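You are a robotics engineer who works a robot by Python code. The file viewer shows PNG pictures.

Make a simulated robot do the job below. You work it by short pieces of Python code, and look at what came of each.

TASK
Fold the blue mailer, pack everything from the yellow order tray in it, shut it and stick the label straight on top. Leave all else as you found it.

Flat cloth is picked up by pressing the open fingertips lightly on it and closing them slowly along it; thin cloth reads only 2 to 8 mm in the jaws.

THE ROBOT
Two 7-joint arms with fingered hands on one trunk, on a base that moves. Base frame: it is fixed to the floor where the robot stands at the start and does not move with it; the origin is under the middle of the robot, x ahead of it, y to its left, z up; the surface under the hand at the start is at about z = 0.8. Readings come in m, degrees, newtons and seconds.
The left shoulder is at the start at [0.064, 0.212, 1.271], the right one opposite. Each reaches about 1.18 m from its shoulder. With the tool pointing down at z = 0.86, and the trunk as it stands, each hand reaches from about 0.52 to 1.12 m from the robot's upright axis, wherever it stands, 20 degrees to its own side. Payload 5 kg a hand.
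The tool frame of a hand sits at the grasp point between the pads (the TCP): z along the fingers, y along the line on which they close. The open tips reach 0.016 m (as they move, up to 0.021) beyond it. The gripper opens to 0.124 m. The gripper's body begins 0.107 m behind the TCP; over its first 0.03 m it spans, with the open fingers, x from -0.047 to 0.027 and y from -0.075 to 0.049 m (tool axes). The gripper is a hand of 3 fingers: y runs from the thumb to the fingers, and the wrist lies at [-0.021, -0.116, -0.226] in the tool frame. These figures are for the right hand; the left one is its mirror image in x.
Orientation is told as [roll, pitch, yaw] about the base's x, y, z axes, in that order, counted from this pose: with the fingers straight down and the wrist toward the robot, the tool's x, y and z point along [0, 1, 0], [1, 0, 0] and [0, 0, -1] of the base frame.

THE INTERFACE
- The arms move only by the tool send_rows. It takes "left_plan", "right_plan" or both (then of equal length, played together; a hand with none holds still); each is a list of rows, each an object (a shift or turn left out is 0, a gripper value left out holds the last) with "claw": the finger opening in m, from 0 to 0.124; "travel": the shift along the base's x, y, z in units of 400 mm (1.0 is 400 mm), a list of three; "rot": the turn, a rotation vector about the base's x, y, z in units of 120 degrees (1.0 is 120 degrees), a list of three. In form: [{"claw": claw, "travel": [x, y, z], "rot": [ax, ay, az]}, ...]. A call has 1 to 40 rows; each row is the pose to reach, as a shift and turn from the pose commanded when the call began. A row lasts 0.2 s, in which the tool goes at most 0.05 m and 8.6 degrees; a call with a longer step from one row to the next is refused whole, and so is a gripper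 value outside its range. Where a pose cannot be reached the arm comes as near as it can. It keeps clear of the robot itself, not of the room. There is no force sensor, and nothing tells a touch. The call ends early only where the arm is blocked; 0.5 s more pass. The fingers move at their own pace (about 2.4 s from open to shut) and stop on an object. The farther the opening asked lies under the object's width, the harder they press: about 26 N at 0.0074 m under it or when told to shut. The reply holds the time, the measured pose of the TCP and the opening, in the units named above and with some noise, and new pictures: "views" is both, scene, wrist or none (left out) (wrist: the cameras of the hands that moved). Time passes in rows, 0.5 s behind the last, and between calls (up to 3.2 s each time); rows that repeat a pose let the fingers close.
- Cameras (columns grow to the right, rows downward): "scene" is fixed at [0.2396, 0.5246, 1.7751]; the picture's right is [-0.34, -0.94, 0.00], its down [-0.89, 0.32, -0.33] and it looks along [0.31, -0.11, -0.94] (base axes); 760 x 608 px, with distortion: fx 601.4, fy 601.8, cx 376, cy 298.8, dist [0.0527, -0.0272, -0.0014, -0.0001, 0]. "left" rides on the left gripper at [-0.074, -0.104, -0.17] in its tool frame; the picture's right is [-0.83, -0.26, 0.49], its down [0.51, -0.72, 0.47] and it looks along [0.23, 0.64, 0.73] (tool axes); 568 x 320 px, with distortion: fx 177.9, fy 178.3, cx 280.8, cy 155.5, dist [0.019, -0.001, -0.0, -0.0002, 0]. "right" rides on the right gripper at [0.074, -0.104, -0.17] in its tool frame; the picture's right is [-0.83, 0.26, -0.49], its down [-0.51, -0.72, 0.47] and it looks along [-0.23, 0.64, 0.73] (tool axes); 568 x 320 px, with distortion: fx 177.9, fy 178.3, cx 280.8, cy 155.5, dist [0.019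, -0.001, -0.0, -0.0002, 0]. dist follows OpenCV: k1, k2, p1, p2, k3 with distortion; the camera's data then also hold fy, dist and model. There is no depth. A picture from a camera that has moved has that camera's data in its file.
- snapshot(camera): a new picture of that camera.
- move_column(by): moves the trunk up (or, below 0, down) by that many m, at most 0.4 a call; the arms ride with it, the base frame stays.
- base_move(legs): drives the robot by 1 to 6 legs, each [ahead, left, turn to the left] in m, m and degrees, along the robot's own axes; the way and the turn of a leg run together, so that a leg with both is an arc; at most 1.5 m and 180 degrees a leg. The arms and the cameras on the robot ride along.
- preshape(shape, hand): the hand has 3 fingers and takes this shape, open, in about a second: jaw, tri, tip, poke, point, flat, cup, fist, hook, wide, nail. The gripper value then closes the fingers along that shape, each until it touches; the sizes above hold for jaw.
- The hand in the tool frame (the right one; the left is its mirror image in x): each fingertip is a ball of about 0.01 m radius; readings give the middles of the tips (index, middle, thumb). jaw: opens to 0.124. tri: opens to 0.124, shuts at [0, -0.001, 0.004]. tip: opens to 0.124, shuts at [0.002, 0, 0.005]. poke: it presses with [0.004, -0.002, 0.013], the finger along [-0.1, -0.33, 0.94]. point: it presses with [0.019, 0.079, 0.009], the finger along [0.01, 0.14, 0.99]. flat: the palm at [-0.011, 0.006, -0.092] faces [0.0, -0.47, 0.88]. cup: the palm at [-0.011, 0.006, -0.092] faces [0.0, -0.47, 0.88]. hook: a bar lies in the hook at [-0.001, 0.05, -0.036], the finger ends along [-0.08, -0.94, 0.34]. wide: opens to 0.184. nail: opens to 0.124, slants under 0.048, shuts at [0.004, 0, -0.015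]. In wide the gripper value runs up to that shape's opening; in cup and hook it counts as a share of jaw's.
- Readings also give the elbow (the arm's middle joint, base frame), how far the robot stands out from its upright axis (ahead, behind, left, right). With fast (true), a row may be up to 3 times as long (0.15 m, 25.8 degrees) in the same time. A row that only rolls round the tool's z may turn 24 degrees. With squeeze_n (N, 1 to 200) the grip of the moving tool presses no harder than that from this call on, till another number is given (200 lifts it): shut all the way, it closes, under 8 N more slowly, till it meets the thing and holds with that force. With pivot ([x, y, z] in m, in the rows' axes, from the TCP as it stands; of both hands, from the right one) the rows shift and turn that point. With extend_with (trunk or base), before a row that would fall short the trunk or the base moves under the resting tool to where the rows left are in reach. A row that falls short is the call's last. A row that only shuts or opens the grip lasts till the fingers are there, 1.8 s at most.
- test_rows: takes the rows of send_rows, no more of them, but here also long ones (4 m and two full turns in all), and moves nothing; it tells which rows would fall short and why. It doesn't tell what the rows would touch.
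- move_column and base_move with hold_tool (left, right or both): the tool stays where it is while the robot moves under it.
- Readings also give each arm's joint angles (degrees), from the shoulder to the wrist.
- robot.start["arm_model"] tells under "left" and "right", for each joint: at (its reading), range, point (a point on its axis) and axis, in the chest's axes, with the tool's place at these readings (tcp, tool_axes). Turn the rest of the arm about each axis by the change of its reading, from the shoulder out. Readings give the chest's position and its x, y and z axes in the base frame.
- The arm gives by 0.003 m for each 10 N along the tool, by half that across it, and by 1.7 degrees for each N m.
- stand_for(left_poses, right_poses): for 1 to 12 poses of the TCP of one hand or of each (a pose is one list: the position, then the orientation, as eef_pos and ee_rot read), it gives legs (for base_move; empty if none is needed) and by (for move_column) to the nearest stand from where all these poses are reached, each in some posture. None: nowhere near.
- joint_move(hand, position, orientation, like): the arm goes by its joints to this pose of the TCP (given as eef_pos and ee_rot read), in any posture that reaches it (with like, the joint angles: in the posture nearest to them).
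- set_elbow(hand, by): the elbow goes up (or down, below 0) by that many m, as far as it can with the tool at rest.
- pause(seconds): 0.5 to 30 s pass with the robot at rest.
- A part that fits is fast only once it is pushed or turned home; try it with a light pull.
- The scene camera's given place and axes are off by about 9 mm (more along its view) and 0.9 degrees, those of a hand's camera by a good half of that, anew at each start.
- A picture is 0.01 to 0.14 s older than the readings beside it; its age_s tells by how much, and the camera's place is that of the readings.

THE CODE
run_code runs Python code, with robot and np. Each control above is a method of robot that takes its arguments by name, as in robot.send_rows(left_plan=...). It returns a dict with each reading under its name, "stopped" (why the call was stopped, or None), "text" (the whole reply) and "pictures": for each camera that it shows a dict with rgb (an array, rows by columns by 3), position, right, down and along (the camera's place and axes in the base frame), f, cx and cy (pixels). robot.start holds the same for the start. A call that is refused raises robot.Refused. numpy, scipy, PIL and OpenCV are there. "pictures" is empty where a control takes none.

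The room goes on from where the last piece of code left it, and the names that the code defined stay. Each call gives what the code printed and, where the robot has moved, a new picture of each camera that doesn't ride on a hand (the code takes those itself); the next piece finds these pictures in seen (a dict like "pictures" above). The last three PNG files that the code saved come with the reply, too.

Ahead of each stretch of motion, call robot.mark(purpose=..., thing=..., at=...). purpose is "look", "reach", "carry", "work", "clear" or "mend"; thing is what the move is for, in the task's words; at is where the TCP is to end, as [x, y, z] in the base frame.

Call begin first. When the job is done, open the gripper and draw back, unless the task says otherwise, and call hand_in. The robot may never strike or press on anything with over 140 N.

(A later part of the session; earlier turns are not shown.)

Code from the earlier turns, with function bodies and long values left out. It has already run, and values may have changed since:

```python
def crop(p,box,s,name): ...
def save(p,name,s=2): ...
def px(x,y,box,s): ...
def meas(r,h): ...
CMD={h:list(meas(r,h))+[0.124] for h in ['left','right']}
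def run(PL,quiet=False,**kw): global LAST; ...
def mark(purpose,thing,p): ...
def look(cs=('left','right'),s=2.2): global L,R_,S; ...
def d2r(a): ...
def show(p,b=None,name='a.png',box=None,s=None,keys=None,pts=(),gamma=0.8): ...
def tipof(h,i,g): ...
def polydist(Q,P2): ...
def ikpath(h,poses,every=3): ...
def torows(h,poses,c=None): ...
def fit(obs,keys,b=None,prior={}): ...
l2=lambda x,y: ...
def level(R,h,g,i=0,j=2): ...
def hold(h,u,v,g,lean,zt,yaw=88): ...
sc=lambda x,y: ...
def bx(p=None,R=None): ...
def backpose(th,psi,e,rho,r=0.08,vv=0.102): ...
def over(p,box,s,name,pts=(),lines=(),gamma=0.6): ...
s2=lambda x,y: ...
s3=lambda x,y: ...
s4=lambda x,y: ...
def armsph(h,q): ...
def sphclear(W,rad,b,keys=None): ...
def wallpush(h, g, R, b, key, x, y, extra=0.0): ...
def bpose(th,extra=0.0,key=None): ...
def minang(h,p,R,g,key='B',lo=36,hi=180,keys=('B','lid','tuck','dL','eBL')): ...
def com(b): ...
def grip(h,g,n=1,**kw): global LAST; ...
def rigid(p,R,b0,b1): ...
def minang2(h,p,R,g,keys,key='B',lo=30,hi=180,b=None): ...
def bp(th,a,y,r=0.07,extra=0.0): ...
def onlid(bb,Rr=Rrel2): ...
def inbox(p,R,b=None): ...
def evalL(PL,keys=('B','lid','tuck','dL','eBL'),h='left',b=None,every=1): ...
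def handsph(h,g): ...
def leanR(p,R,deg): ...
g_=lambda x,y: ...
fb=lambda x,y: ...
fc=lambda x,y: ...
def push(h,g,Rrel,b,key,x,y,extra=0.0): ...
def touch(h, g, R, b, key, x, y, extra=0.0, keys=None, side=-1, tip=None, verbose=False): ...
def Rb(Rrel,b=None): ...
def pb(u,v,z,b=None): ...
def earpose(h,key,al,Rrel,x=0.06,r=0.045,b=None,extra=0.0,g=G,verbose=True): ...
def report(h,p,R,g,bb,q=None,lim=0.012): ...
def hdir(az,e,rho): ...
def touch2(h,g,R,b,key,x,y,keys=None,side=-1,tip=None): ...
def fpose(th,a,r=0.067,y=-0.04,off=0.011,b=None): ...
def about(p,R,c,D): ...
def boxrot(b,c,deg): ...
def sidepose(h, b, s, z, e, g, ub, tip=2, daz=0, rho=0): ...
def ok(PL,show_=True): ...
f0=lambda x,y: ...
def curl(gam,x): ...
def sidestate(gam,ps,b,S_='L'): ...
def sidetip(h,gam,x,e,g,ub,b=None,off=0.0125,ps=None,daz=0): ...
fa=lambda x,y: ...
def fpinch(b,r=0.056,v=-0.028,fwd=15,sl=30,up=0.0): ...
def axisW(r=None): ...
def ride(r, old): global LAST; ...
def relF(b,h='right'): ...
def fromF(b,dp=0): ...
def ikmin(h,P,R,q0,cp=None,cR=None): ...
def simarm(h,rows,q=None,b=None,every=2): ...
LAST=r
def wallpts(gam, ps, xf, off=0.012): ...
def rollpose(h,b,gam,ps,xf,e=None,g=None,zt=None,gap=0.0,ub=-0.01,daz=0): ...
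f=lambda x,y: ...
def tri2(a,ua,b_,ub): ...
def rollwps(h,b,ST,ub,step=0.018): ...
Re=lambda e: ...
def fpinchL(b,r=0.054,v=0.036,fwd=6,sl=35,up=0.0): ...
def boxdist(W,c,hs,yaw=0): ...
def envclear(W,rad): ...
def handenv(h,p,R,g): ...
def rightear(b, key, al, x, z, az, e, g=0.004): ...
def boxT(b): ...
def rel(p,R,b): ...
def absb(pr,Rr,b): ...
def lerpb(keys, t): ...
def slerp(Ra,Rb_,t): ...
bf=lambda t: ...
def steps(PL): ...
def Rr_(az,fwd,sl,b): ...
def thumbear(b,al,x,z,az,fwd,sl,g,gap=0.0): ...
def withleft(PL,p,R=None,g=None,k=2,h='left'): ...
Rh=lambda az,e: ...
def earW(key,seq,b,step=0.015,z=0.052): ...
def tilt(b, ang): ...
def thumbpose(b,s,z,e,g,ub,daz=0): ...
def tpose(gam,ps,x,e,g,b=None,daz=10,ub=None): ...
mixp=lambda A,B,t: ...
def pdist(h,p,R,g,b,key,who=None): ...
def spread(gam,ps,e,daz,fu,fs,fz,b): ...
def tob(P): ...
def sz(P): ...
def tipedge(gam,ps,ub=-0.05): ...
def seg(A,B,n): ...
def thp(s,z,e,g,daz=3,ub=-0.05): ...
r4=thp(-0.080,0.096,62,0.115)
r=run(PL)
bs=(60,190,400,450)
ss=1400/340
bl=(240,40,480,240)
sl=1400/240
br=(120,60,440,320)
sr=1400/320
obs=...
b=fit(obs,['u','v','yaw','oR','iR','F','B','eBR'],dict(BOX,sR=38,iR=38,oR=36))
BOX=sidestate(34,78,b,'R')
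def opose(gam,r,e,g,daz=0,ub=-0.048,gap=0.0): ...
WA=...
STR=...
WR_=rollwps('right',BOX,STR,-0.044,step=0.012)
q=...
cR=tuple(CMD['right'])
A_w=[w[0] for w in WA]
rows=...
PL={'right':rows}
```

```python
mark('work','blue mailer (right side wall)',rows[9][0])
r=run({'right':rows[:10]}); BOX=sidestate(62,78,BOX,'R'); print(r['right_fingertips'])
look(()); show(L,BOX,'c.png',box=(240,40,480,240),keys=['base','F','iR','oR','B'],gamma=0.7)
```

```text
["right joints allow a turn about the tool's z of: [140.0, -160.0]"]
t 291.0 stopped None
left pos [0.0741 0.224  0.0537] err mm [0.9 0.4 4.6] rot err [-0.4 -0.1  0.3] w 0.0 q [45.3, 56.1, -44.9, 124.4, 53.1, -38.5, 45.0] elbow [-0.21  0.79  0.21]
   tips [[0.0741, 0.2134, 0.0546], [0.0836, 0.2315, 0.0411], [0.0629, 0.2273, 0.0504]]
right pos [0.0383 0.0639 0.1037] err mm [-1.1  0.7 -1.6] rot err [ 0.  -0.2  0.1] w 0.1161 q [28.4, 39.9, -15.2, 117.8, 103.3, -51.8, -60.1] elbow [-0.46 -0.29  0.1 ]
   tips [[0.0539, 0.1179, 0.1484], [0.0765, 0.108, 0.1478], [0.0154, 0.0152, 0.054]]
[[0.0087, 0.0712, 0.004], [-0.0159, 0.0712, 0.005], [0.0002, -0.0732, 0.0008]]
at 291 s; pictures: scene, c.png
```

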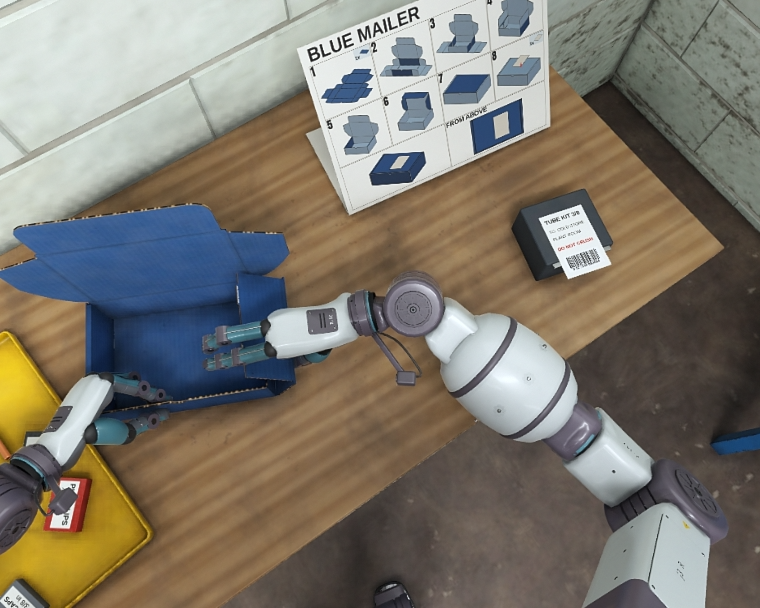

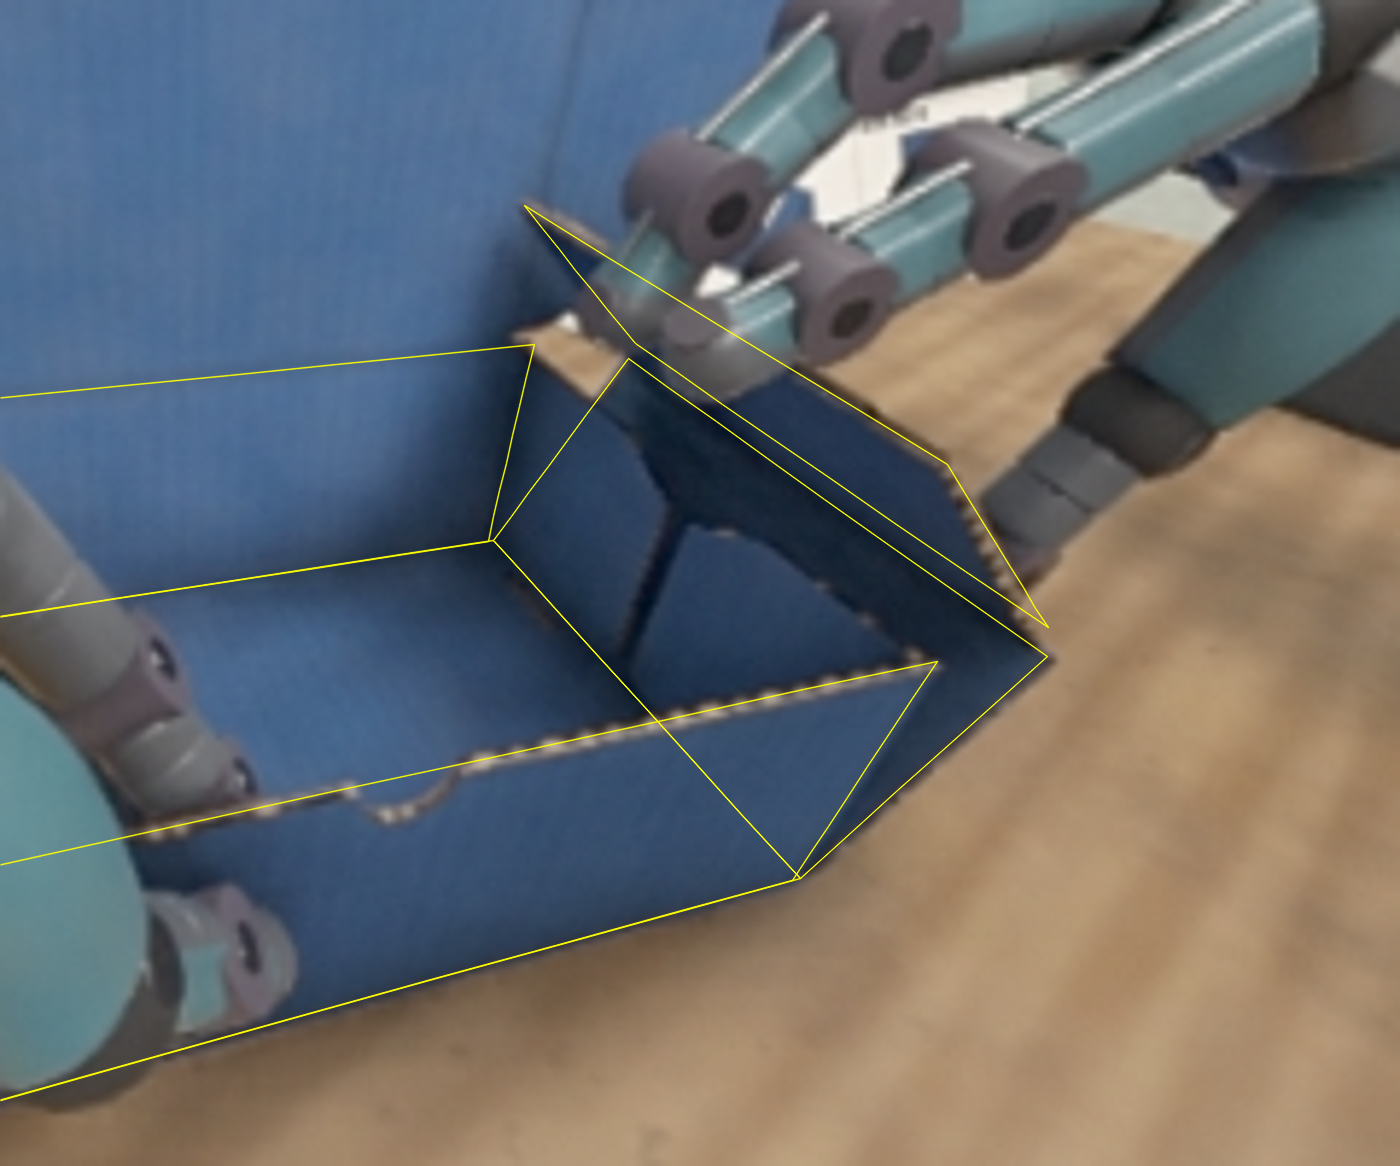

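```python
r=run({'right':rows[10:]}); BOX=sidestate(90,80,BOX,'R'); print(r['right_fingertips'])
look(()); show(L,BOX,'c.png',box=(240,40,480,240),keys=['base','F','iR','oR','B'],gamma=0.7); show(R_,BOX,'b.png',box=(120,60,440,320),keys=['base','F','iR','oR'],gamma=0.7)
```

```text
["right joints allow a turn about the tool's z of: [140.0, -170.0]"]
t 295.1 stopped None
left pos [0.074  0.2239 0.0537] err mm [0.9 0.3 4.6] rot err [-0.2 -0.1  0.3] w 0.0 q [45.3, 56.1, -44.9, 124.4, 53.1, -38.6, 45.1] elbow [-0.21  0.79  0.21]
   tips [[0.0741, 0.2133, 0.0546], [0.0836, 0.2314, 0.0411], [0.0629, 0.2272, 0.0504]]
right pos [0.0464 0.0759 0.0878] err mm [-0.2 -1.5 -1.4] rot err [ 0.  -0.1  0.2] w 0.0942 q [34.5, 41.8, -22.0, 118.9, 91.6, -52.7, -48.6] elbow [-0.42 -0.3   0.11]
   tips [[0.0567, 0.1172, 0.1093], [0.0786, 0.1105, 0.1107], [0.0242, 0.0268, 0.0481]]
[[0.0081, 0.0468, 0.0043], [-0.0146, 0.0502, 0.0049], [-0.0005, -0.0668, 0.0045]]
at 295 s; pictures: scene, c.png, b.png
```

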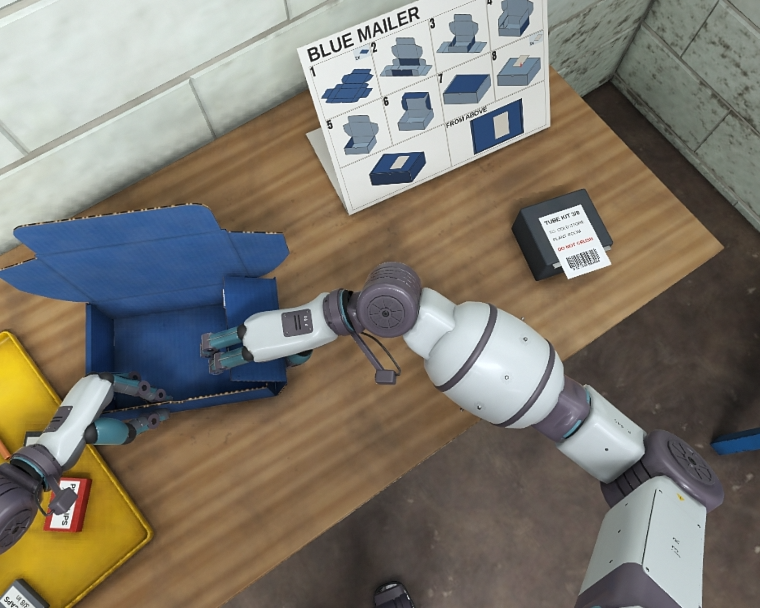

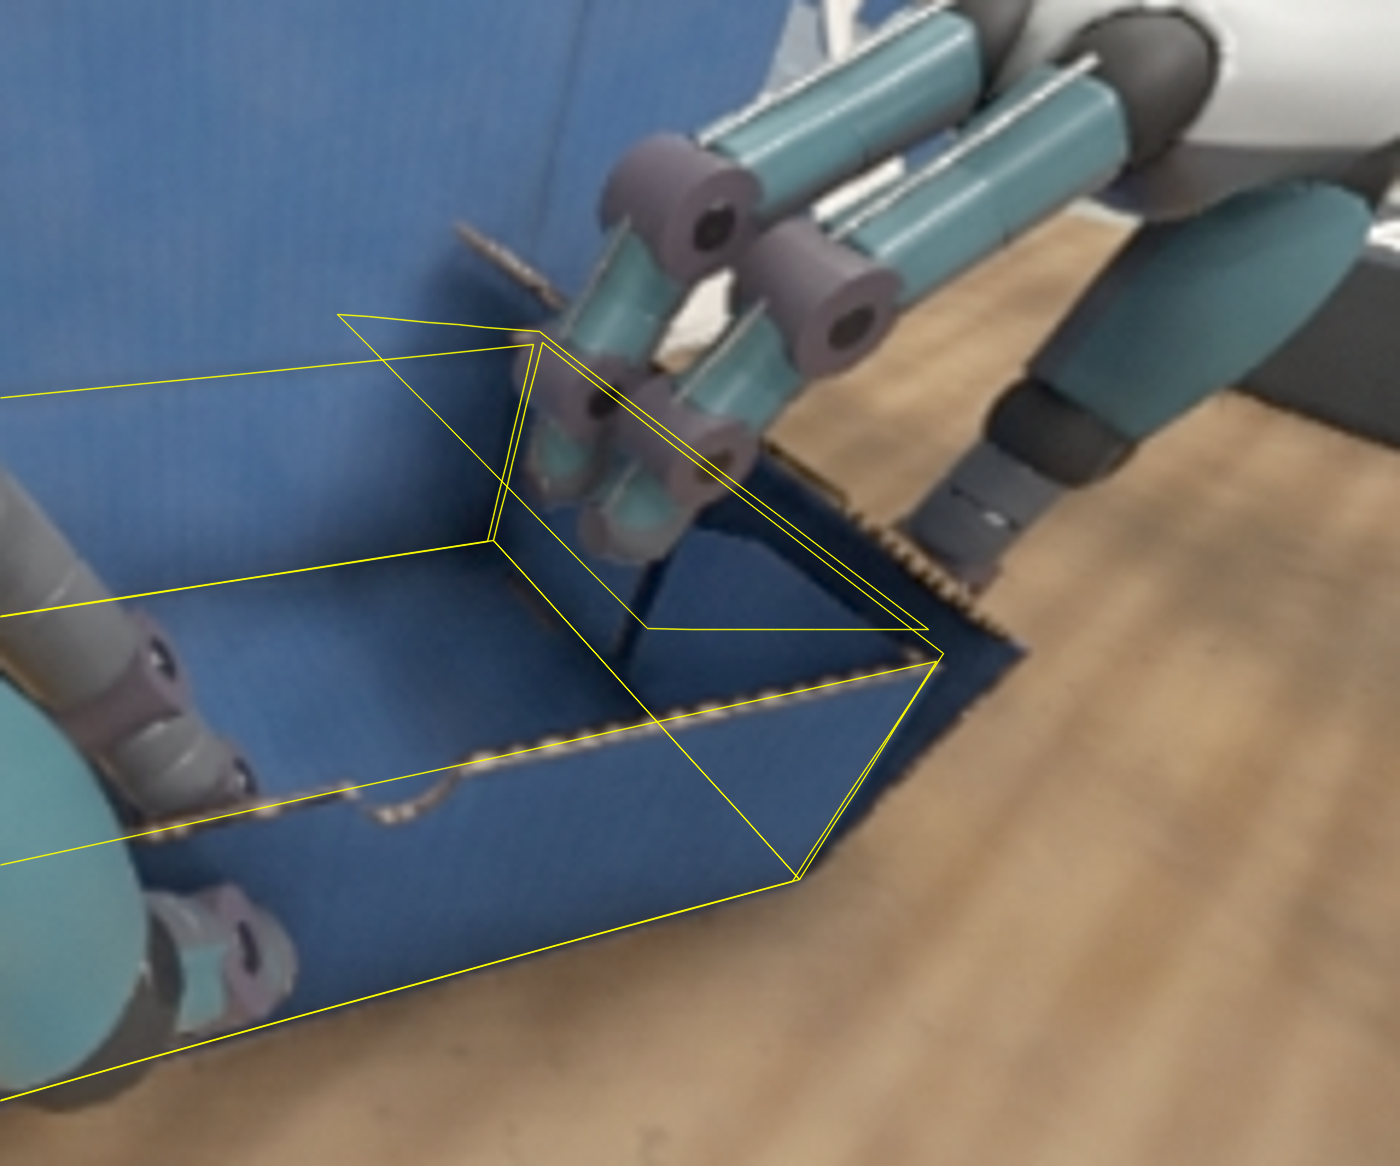

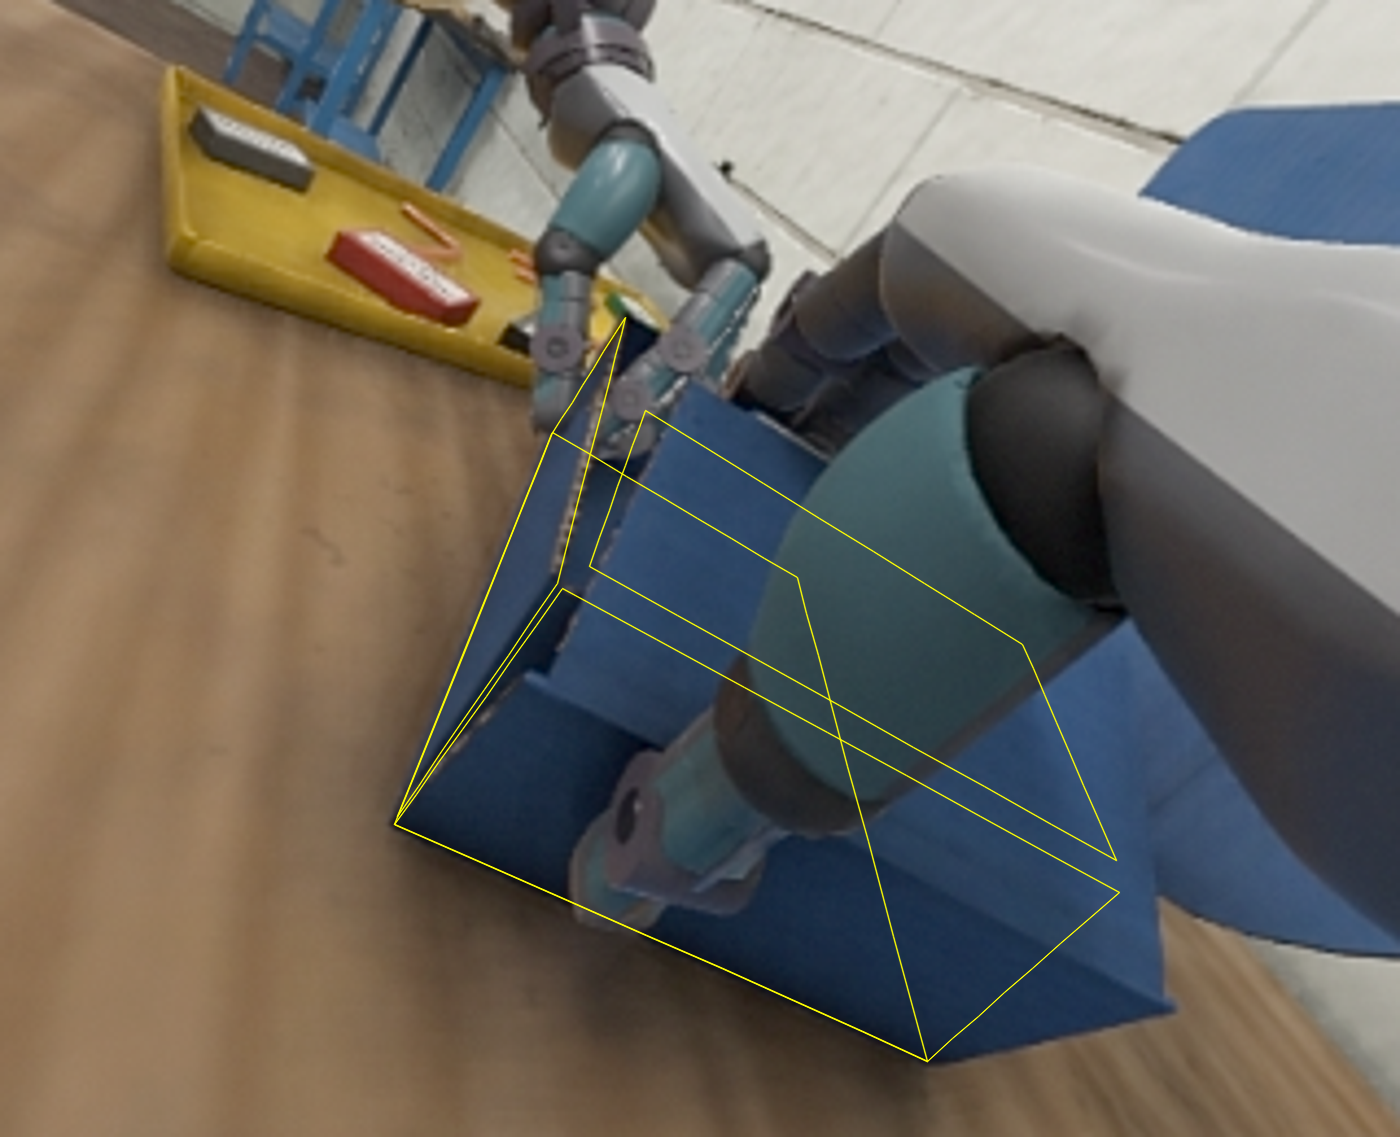

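```python
pm,Rm=meas(LAST,'right'); TP=np.array(LAST['right_fingertips']); print([sz(pm+Rm@t).round(3) for t in TP])
b=fit([(L,('iR',0.078,0.081),px(458,228,bl,sl)),(L,('oR',0.081,-0.087),px(1027,651,bl,sl)),(R_,('oR',0.081,-0.087),px(527,672,br,sr)),(R_,('iR',0.078,-0.081),px(692,382,br,sr))],['oR','iR'],sidestate(69,78,BOX,'R'))
BOX=sidestate(b['oR'],b['sR']+b['iR'],BOX,'R'); print(BOX['oR'],BOX['sR']*2)
GO=0.113; th=sz(pm+Rm@TP[2])
s1=(CMD['right'][0],CMD['right'][1],0.098); s2=thumbpose(BOX,th[1],th[2],52,GO,-0.048,0); s3=thumbpose(BOX,th[1],th[2],44,GO,-0.048,0)
WA=[(s1,BOX['oR']),(s2,BOX['oR']),(s3,BOX['oR']),(opose(80,0.049,42,GO),80),(opose(90.5,0.044,42,GO),90.5)]
q=None
for P_,gam in WA: print(gam,handenv('right',*P_),[sz(P_[0]+P_[1]@tipof('right',i,P_[2])).round(3).tolist() for i in (0,2)],end=' '); q=report('right',*P_,sidestate(gam,80,dict(BOX,eFR=90,eBR=90),'R'),q,lim=0.03)
STR=[(90,82,0.064,None,None,0.036,-0.002,0),(90,98,0.066,None,None,0.035,-0.001,0),(90,120,0.065,None,None,0.033,-0.0005,0),(90,143,0.064,None,None,0.030,0.0,0),(90,160,0.063,None,None,0.028,0,0)]
WR_=rollwps('right',BOX,STR,-0.044,step=0.012)
for st,w in zip(STR,WR_):
    p,R,g=w[:3]; print(st[1],'e',round(np.degrees(np.arctan2(*(rel(p,R,BOX)[1][1:,1])))),'g',round(g,3),[sz(p+R@tipof('right',i,g)).round(3).tolist() for i in (0,2)],end=' '); q=report('right',p,R,g,sidestate(st[0],st[1],BOX,'R'),q,lim=0.008)
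```

```text
[array([-0.055,  0.066,  0.109]), array([-0.033,  0.069,  0.111]), array([-0.046, -0.03 ,  0.048])]
{'oR': 72.1, 'iR': 37.3} res [0.8 1.6 1.9 0.9]
72.07618038681308 76.33648519699608
72.07618038681308 ('thumb', 43) [[-0.056, 0.078, 0.117], [-0.048, -0.023, 0.055]] [0.047 0.077 0.089] {'eFR': ('thumb', 13), 'oR': ('thumb', -7), 'sR': ('thumb', 1), 'iR': ('thumb', 8)} arm 193 102 [ 35  42 -23 119  92 -52 -48] 0.0
72.07618038681308 ('thumb', 37) [[-0.057, 0.076, 0.129], [-0.048, -0.03, 0.048]] [0.044 0.074 0.092] {'eFR': ('thumb', 20), 'oR': ('thumb', 1), 'sR': ('thumb', 10), 'iR': ('thumb', 16)} arm 201 79 [ 30  37 -16 118  95 -55 -55] 0.0
72.07618038681308 ('thumb', 37) [[-0.057, 0.064, 0.143], [-0.048, -0.03, 0.048]] [0.042 0.068 0.098] {'eFR': ('thumb', 20), 'oR': ('thumb', 1), 'sR': ('thumb', 13), 'iR': ('middle', 17)} arm 208 52 [ 25  31  -8 116 102 -59 -63] 0.0
80 ('thumb', 36) [[-0.057, 0.07, 0.145], [-0.048, -0.02, 0.047]] [0.045 0.074 0.099] {'eFR': ('thumb', 10), 'oR': ('thumb', -1), 'sR': ('thumb', 17), 'iR': ('middle', 21)} arm 206 42 [ 25  29  -8 115 102 -59 -65] 0.0
90.5 ('thumb', 34) [[-0.057, 0.079, 0.143], [-0.048, -0.012, 0.045]] [0.048 0.082 0.097] {'F': ('thumb', 28), 'eFR': ('thumb', 2), 'oR': ('thumb', -1), 'sR': ('thumb', 24)} arm 208 44 [ 26  29  -9 115 102 -58 -64] 0.0
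82 e 47 g 0.085 [[-0.056, 0.066, 0.108], [-0.048, -0.012, 0.037]] [0.046 0.077 0.075] {'eFR': ('thumb', -2), 'oR': ('thumb', -1), 'iR': ('middle', 1)} arm 211 46 [ 26  32 -12 115  99 -57 -63] 0.0
98 e 57 g 0.08 [[-0.056, 0.072, 0.089], [-0.048, -0.013, 0.036]] [0.048 0.079 0.066] {'eFR': ('thumb', -1), 'oR': ('thumb', 0), 'iR': ('middle', 1)} arm 193 83 [ 33  40 -22 117  92 -52 -52] 0.0
120 e 69 g 0.066 [[-0.056, 0.068, 0.064], [-0.048, -0.013, 0.034]] [0.047 0.078 0.052] {'eFR': ('thumb', -1), 'oR': ('thumb', 1), 'iR': ('middle', 1)} arm 170 134 [ 48  50 -41 119  84 -47 -37] 0.0
143 e 81 g 0.048 [[-0.056, 0.055, 0.04], [-0.048, -0.013, 0.031]] [0.044 0.073 0.04 ] {'eFR': ('thumb', -1), 'oR': ('thumb', 1), 'iR': ('middle', 1)} arm 148 162 [ 62  53 -57 119  76 -50 -23] 0.0
160 e 90 g 0.032 [[-0.056, 0.04, 0.028], [-0.048, -0.013, 0.03]] [0.041 0.066 0.033] {'eFR': ('thumb', -1), 'oR': ('thumb', 0), 'iR': ('middle', 1)} arm 131 166 [ 70  52 -65 119  72 -56 -16] 0.0
at 295 s; pictures: none, as the robot has not moved
```

```python
YT=np.array([-0.0005,-0.0668,0.0045])
def byThumb(s,z,e,g,ub=-0.047,yt=YT):
    R=Rb(hdir(90,e,0),BOX); return pb(ub,-(0.132-s),z,BOX)-R@yt,R,g
cR=tuple(CMD['right'])
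k1=byThumb(th[1],th[2],57,0.095); k2=byThumb(th[1],th[2],50,0.112); k3=byThumb(th[1]+0.002,th[2],44,0.112); k4=byThumb(-0.0125,0.044,43,0.112); k5=byThumb(-0.012,0.043,47.5,0.049)
rows=seg(cR,k1,2)+seg(k1,k2,2)+seg(k2,k3,1)+seg(k3,k4,3)+seg(k4,k5,6)
for P_ in rows[::2]+[rows[-1]]: print([sz(P_[0]+P_[1]@t).round(3).tolist() for t in (tipof('right',0,P_[2]),YT)])
print(wallpts(89,80,0.063))
PL={'right':rows}; steps(PL); simarm('right',rows,every=4)
if ok(PL):
    mark('work','blue mailer (right inner wall)',rows[-1][0])
    r=run(PL,squeeze_n=14); BOX=sidestate(90,82,BOX,'R'); print(r['right_fingertips'])
    look(()); show(L,BOX,'c.png',box=(240,40,480,240),keys=['base','F','iR','oR','B'],gamma=0.7); show(R_,BOX,'b.png',box=(120,60,440,320),keys=['base','F','iR','oR'],gamma=0.7)
```

```text
[[-0.056, 0.071, 0.113], [-0.047, -0.029, 0.049]]
[[-0.056, 0.074, 0.124], [-0.047, -0.03, 0.048]]
[[-0.056, 0.065, 0.144], [-0.047, -0.028, 0.048]]
[[-0.056, 0.074, 0.142], [-0.047, -0.018, 0.045]]
[[-0.056, 0.076, 0.136], [-0.047, -0.012, 0.044]]
[[-0.056, 0.071, 0.126], [-0.047, -0.012, 0.043]]
[[-0.056, 0.066, 0.116], [-0.047, -0.012, 0.043]]
[[-0.056, 0.063, 0.111], [-0.047, -0.012, 0.043]]
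[0.0625444  0.11122818]
right max step 0.0057 6.0
0 [0.046 0.077 0.089] [ 34  42 -22 119  92 -52 -49] 0.0 0.0 el [-0.42 -0.3   0.12] env 101 box 197
4 [0.042 0.068 0.099] [ 27  37 -14 116 106 -52 -65] 0.0 0.0 el [-0.46 -0.26  0.08] env 64 box 211
8 [0.049 0.082 0.095] [ 28  36 -15 115 105 -52 -64] 0.0 0.0 el [-0.46 -0.26  0.08] env 58 box 196
12 [0.05  0.084 0.092] [ 29  37 -17 116 102 -51 -61] 0.0 0.0 el [-0.45 -0.27  0.09] env 66 box 194
13 [0.05  0.085 0.091] [ 30  37 -17 116 101 -51 -60] 0.0 0.0 el [-0.45 -0.27  0.09] env 68 box 193
every row is in reach
["right joints allow a turn about the tool's z of: [150.0, -160.0]"]
t 298.8 stopped None
left pos [0.0743 0.2237 0.0536] err mm [1.1 0.2 4.5] rot err [-0.4 -0.3  0.2] w 0.0 q [45.3, 56.1, -44.9, 124.4, 53.0, -38.6, 45.1] elbow [-0.21  0.79  0.21]
   tips [[0.0744, 0.2132, 0.0545], [0.0839, 0.2312, 0.041], [0.0634, 0.2278, 0.05]]
right pos [0.0495 0.0857 0.0906] err mm [-0.8  0.7 -0.8] rot err [ 0.3 -0.1  0. ] w 0.1041 q [29.9, 38.2, -18.3, 116.2, 102.1, -50.0, -60.8] elbow [-0.44 -0.27  0.09]
   tips [[0.0611, 0.1293, 0.1253], [0.082, 0.1213, 0.1263], [0.03, 0.0448, 0.0439]]
[[0.008, 0.0561, 0.0047], [-0.0143, 0.058, 0.0051], [0.0002, -0.065, 0.0034]]
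at 299 s; pictures: scene, c.png, b.png
```

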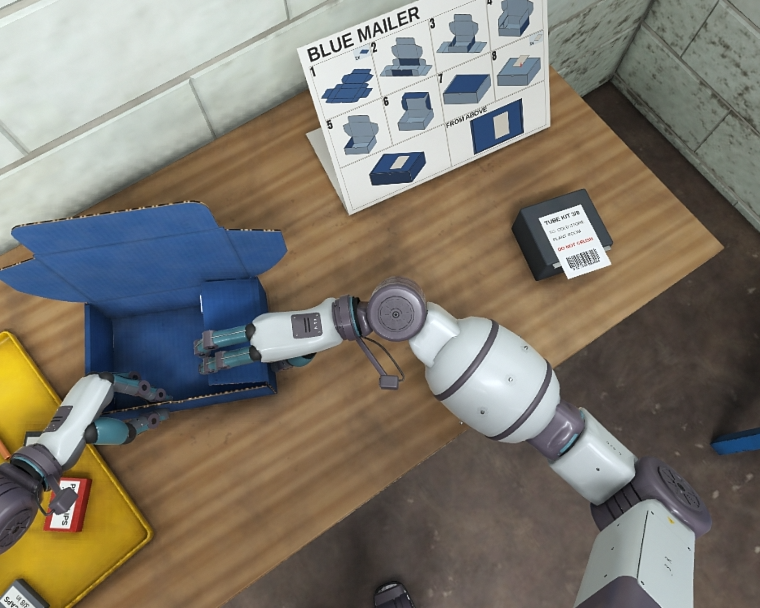

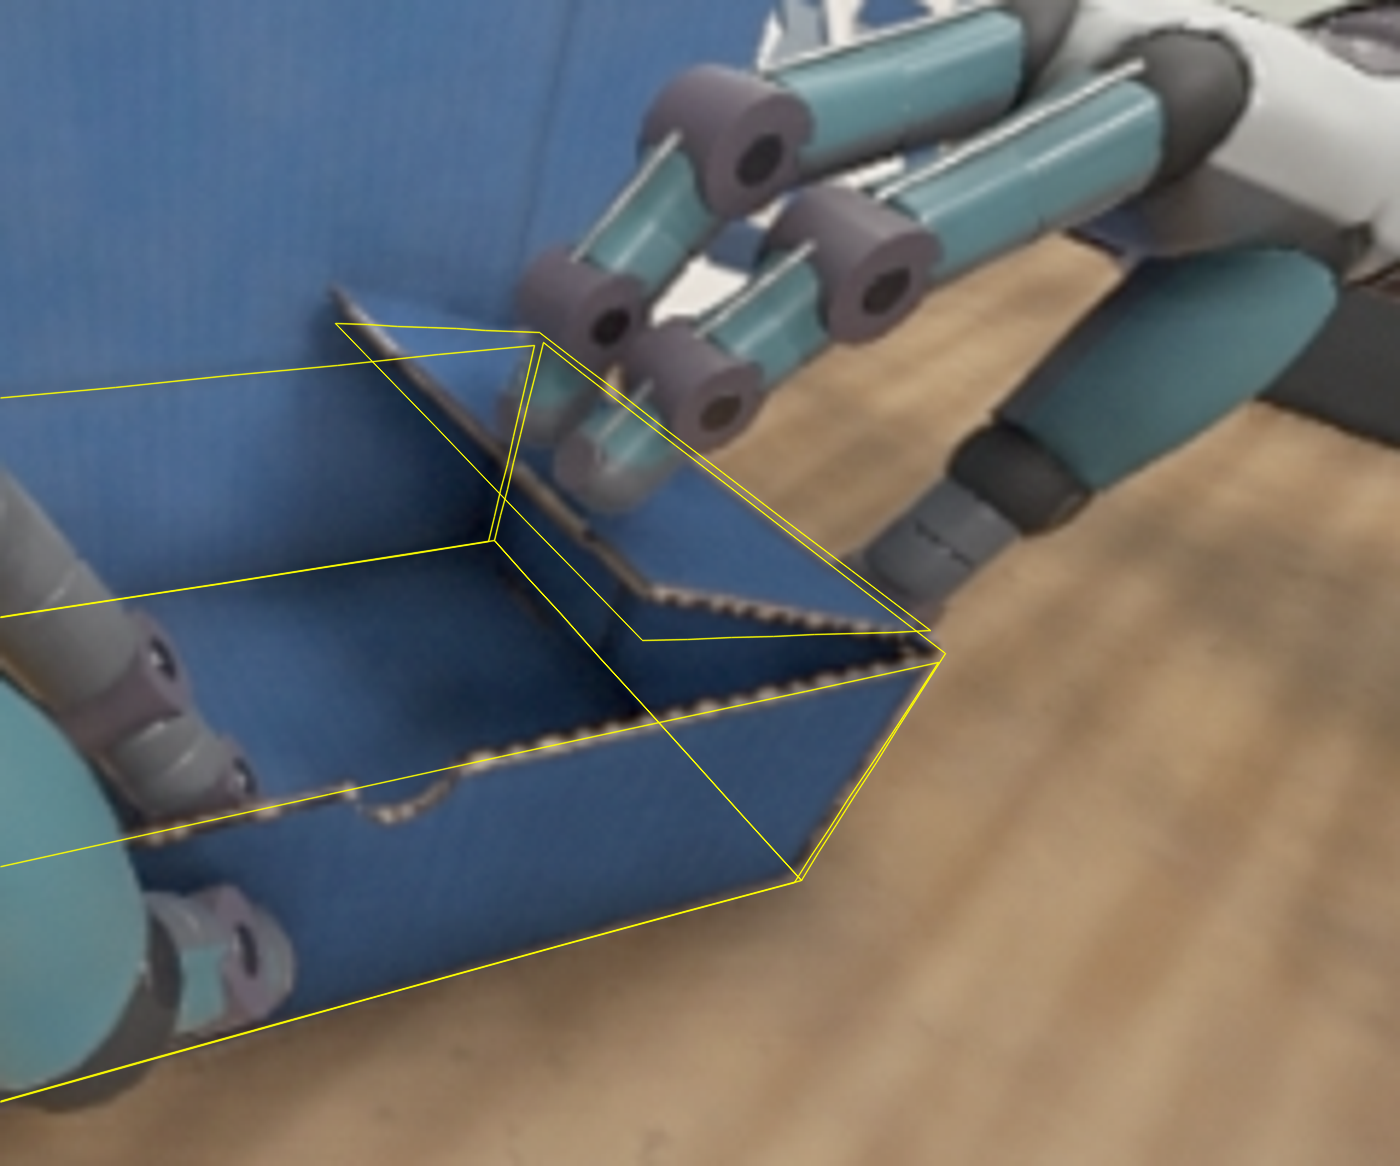

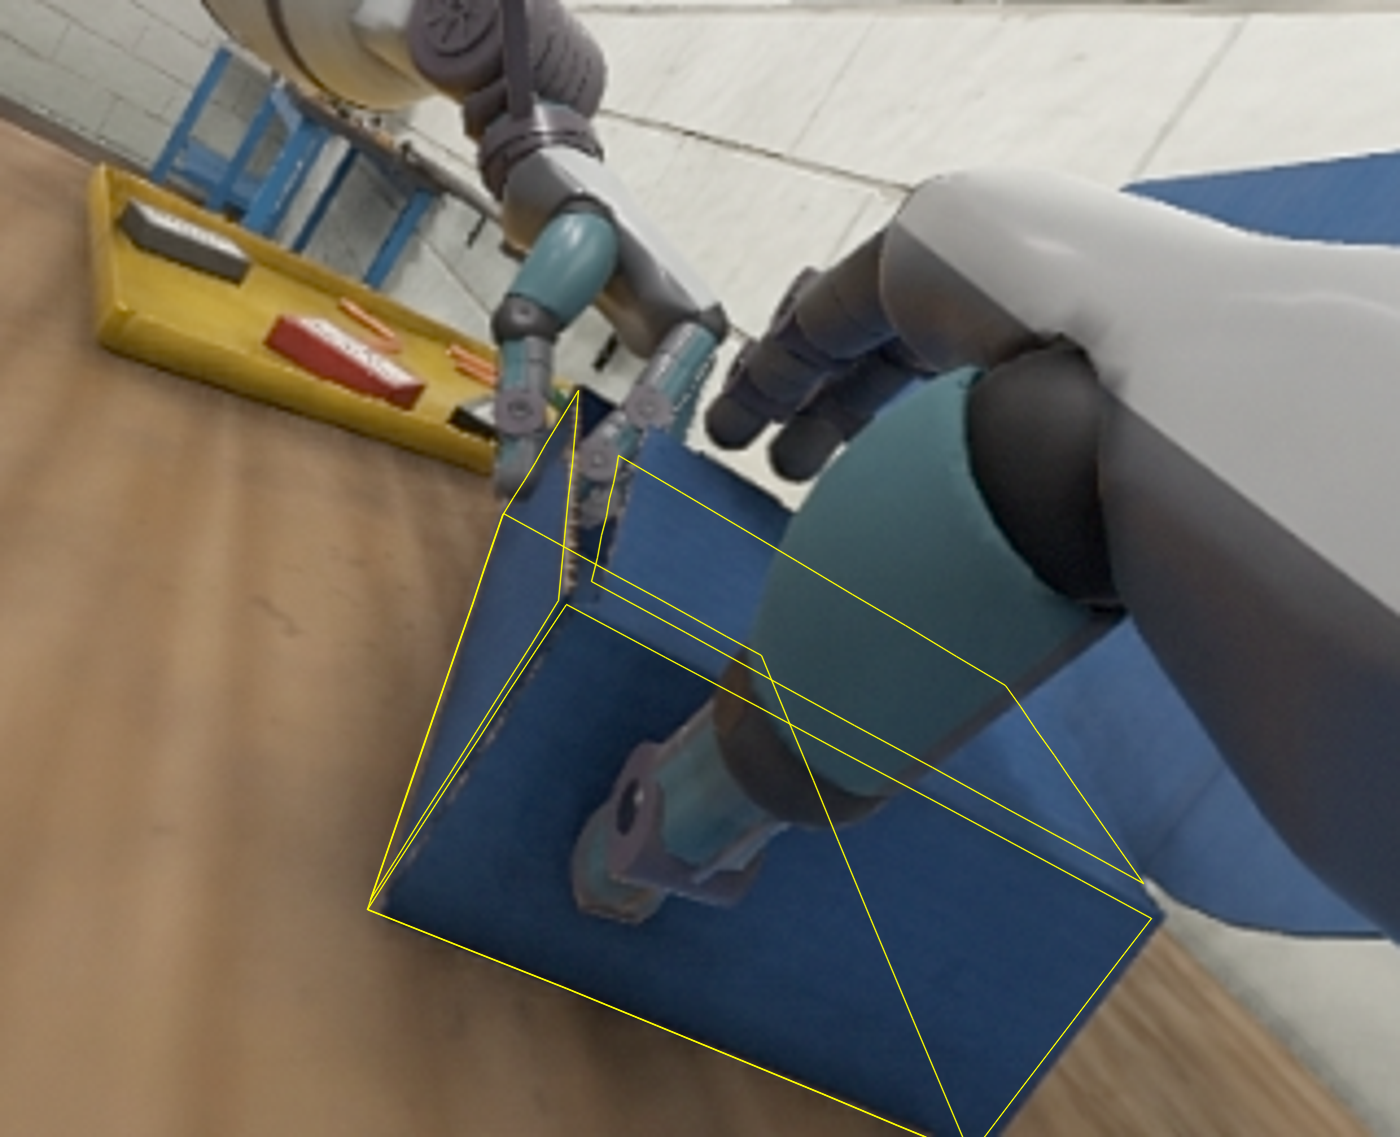

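```python
YT=np.array([0,-0.065,0.0034])
k6=byThumb(-0.012,0.040,46.5,0.060,yt=YT)
print([sz(k6[0]+k6[1]@t).round(3).tolist() for t in (tipof('right',0,k6[2]),YT)],wallpts(90,76,0.066),(k6[0]-CMD['right'][0]).round(4))
rows=[(CMD['right'][0]+(k6[0]-CMD['right'][0])*t,slerp(CMD['right'][1],k6[1],t),0.060) for t in (0.5,1,1,1)]
r=run({'right':rows},squeeze_n=200); print(r['right_fingertips'])
look(()); show(L,BOX,'c.png',box=(240,40,480,240),keys=['base','F','iR','oR','B'],gamma=0.7)
pm,Rm=meas(LAST,'right'); TP=np.array(LAST['right_fingertips']); print([sz(pm+Rm@t).round(3) for t in TP])
```

```text
[[-0.056, 0.065, 0.111], [-0.047, -0.012, 0.04]] [0.06544609 0.11512647] [-0.0001 -0.0015 -0.0042]
["right joints allow a turn about the tool's z of: [150.0, -160.0]"]
t 301.7 stopped None
left pos [0.0743 0.2236 0.0536] err mm [1.1 0.1 4.5] rot err [-0.4 -0.3  0.2] w 0.0 q [45.3, 56.1, -44.9, 124.4, 53.0, -38.6, 45.1] elbow [-0.21  0.79  0.21]
   tips [[0.0743, 0.2131, 0.0545], [0.0839, 0.2311, 0.041], [0.0634, 0.2277, 0.05]]
right pos [0.0493 0.0833 0.0887] err mm [-0.9 -0.3  1.5] rot err [-0.2 -0.2 -0. ] w 0.0976 q [29.2, 37.9, -17.7, 115.8, 103.0, -50.2, -62.3] elbow [-0.45 -0.27  0.09]
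   tips [[0.0593, 0.1248, 0.1204], [0.0808, 0.1159, 0.122], [0.0319, 0.0453, 0.0442]]
[[0.0085, 0.0522, 0.0057], [-0.0148, 0.054, 0.0053], [-0.0003, -0.0609, 0.0036]]
[array([-0.056,  0.074,  0.12 ]), array([-0.033,  0.075,  0.122]), array([-0.047, -0.01 ,  0.044])]
at 302 s; pictures: scene, c.png
```

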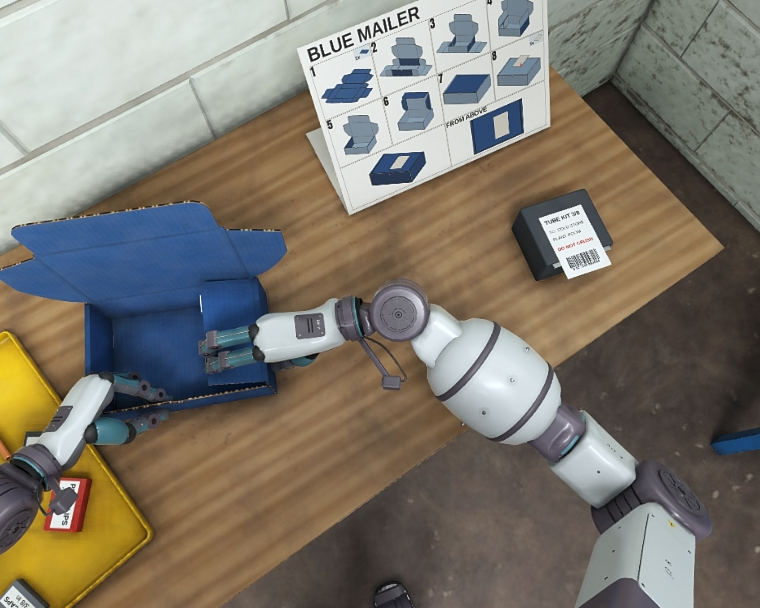

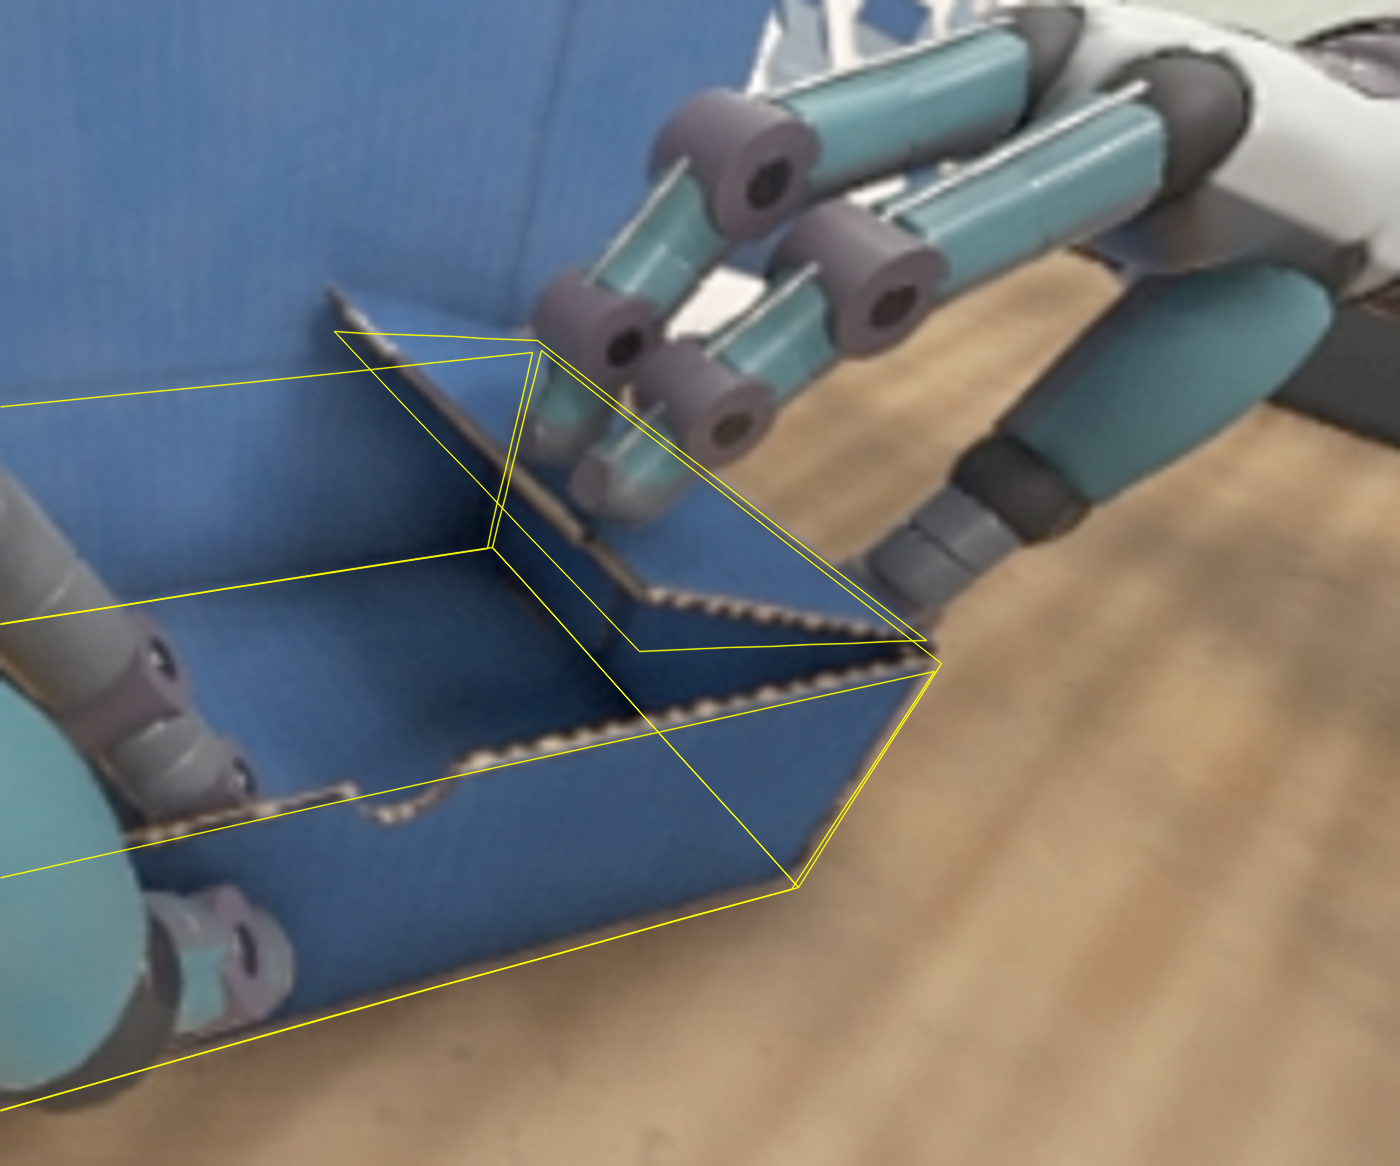

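```python
import inspect
look(())
save(S['rgb'],'s.png') if False else None
show(S,BOX,'s.png'); 
crop(L,(0,0,568,320),2.2,'l.png'); crop(R_,(0,0,568,320),2.2,'r.png')
```

```text
at 304 s; pictures: s.png, l.png, r.png
```

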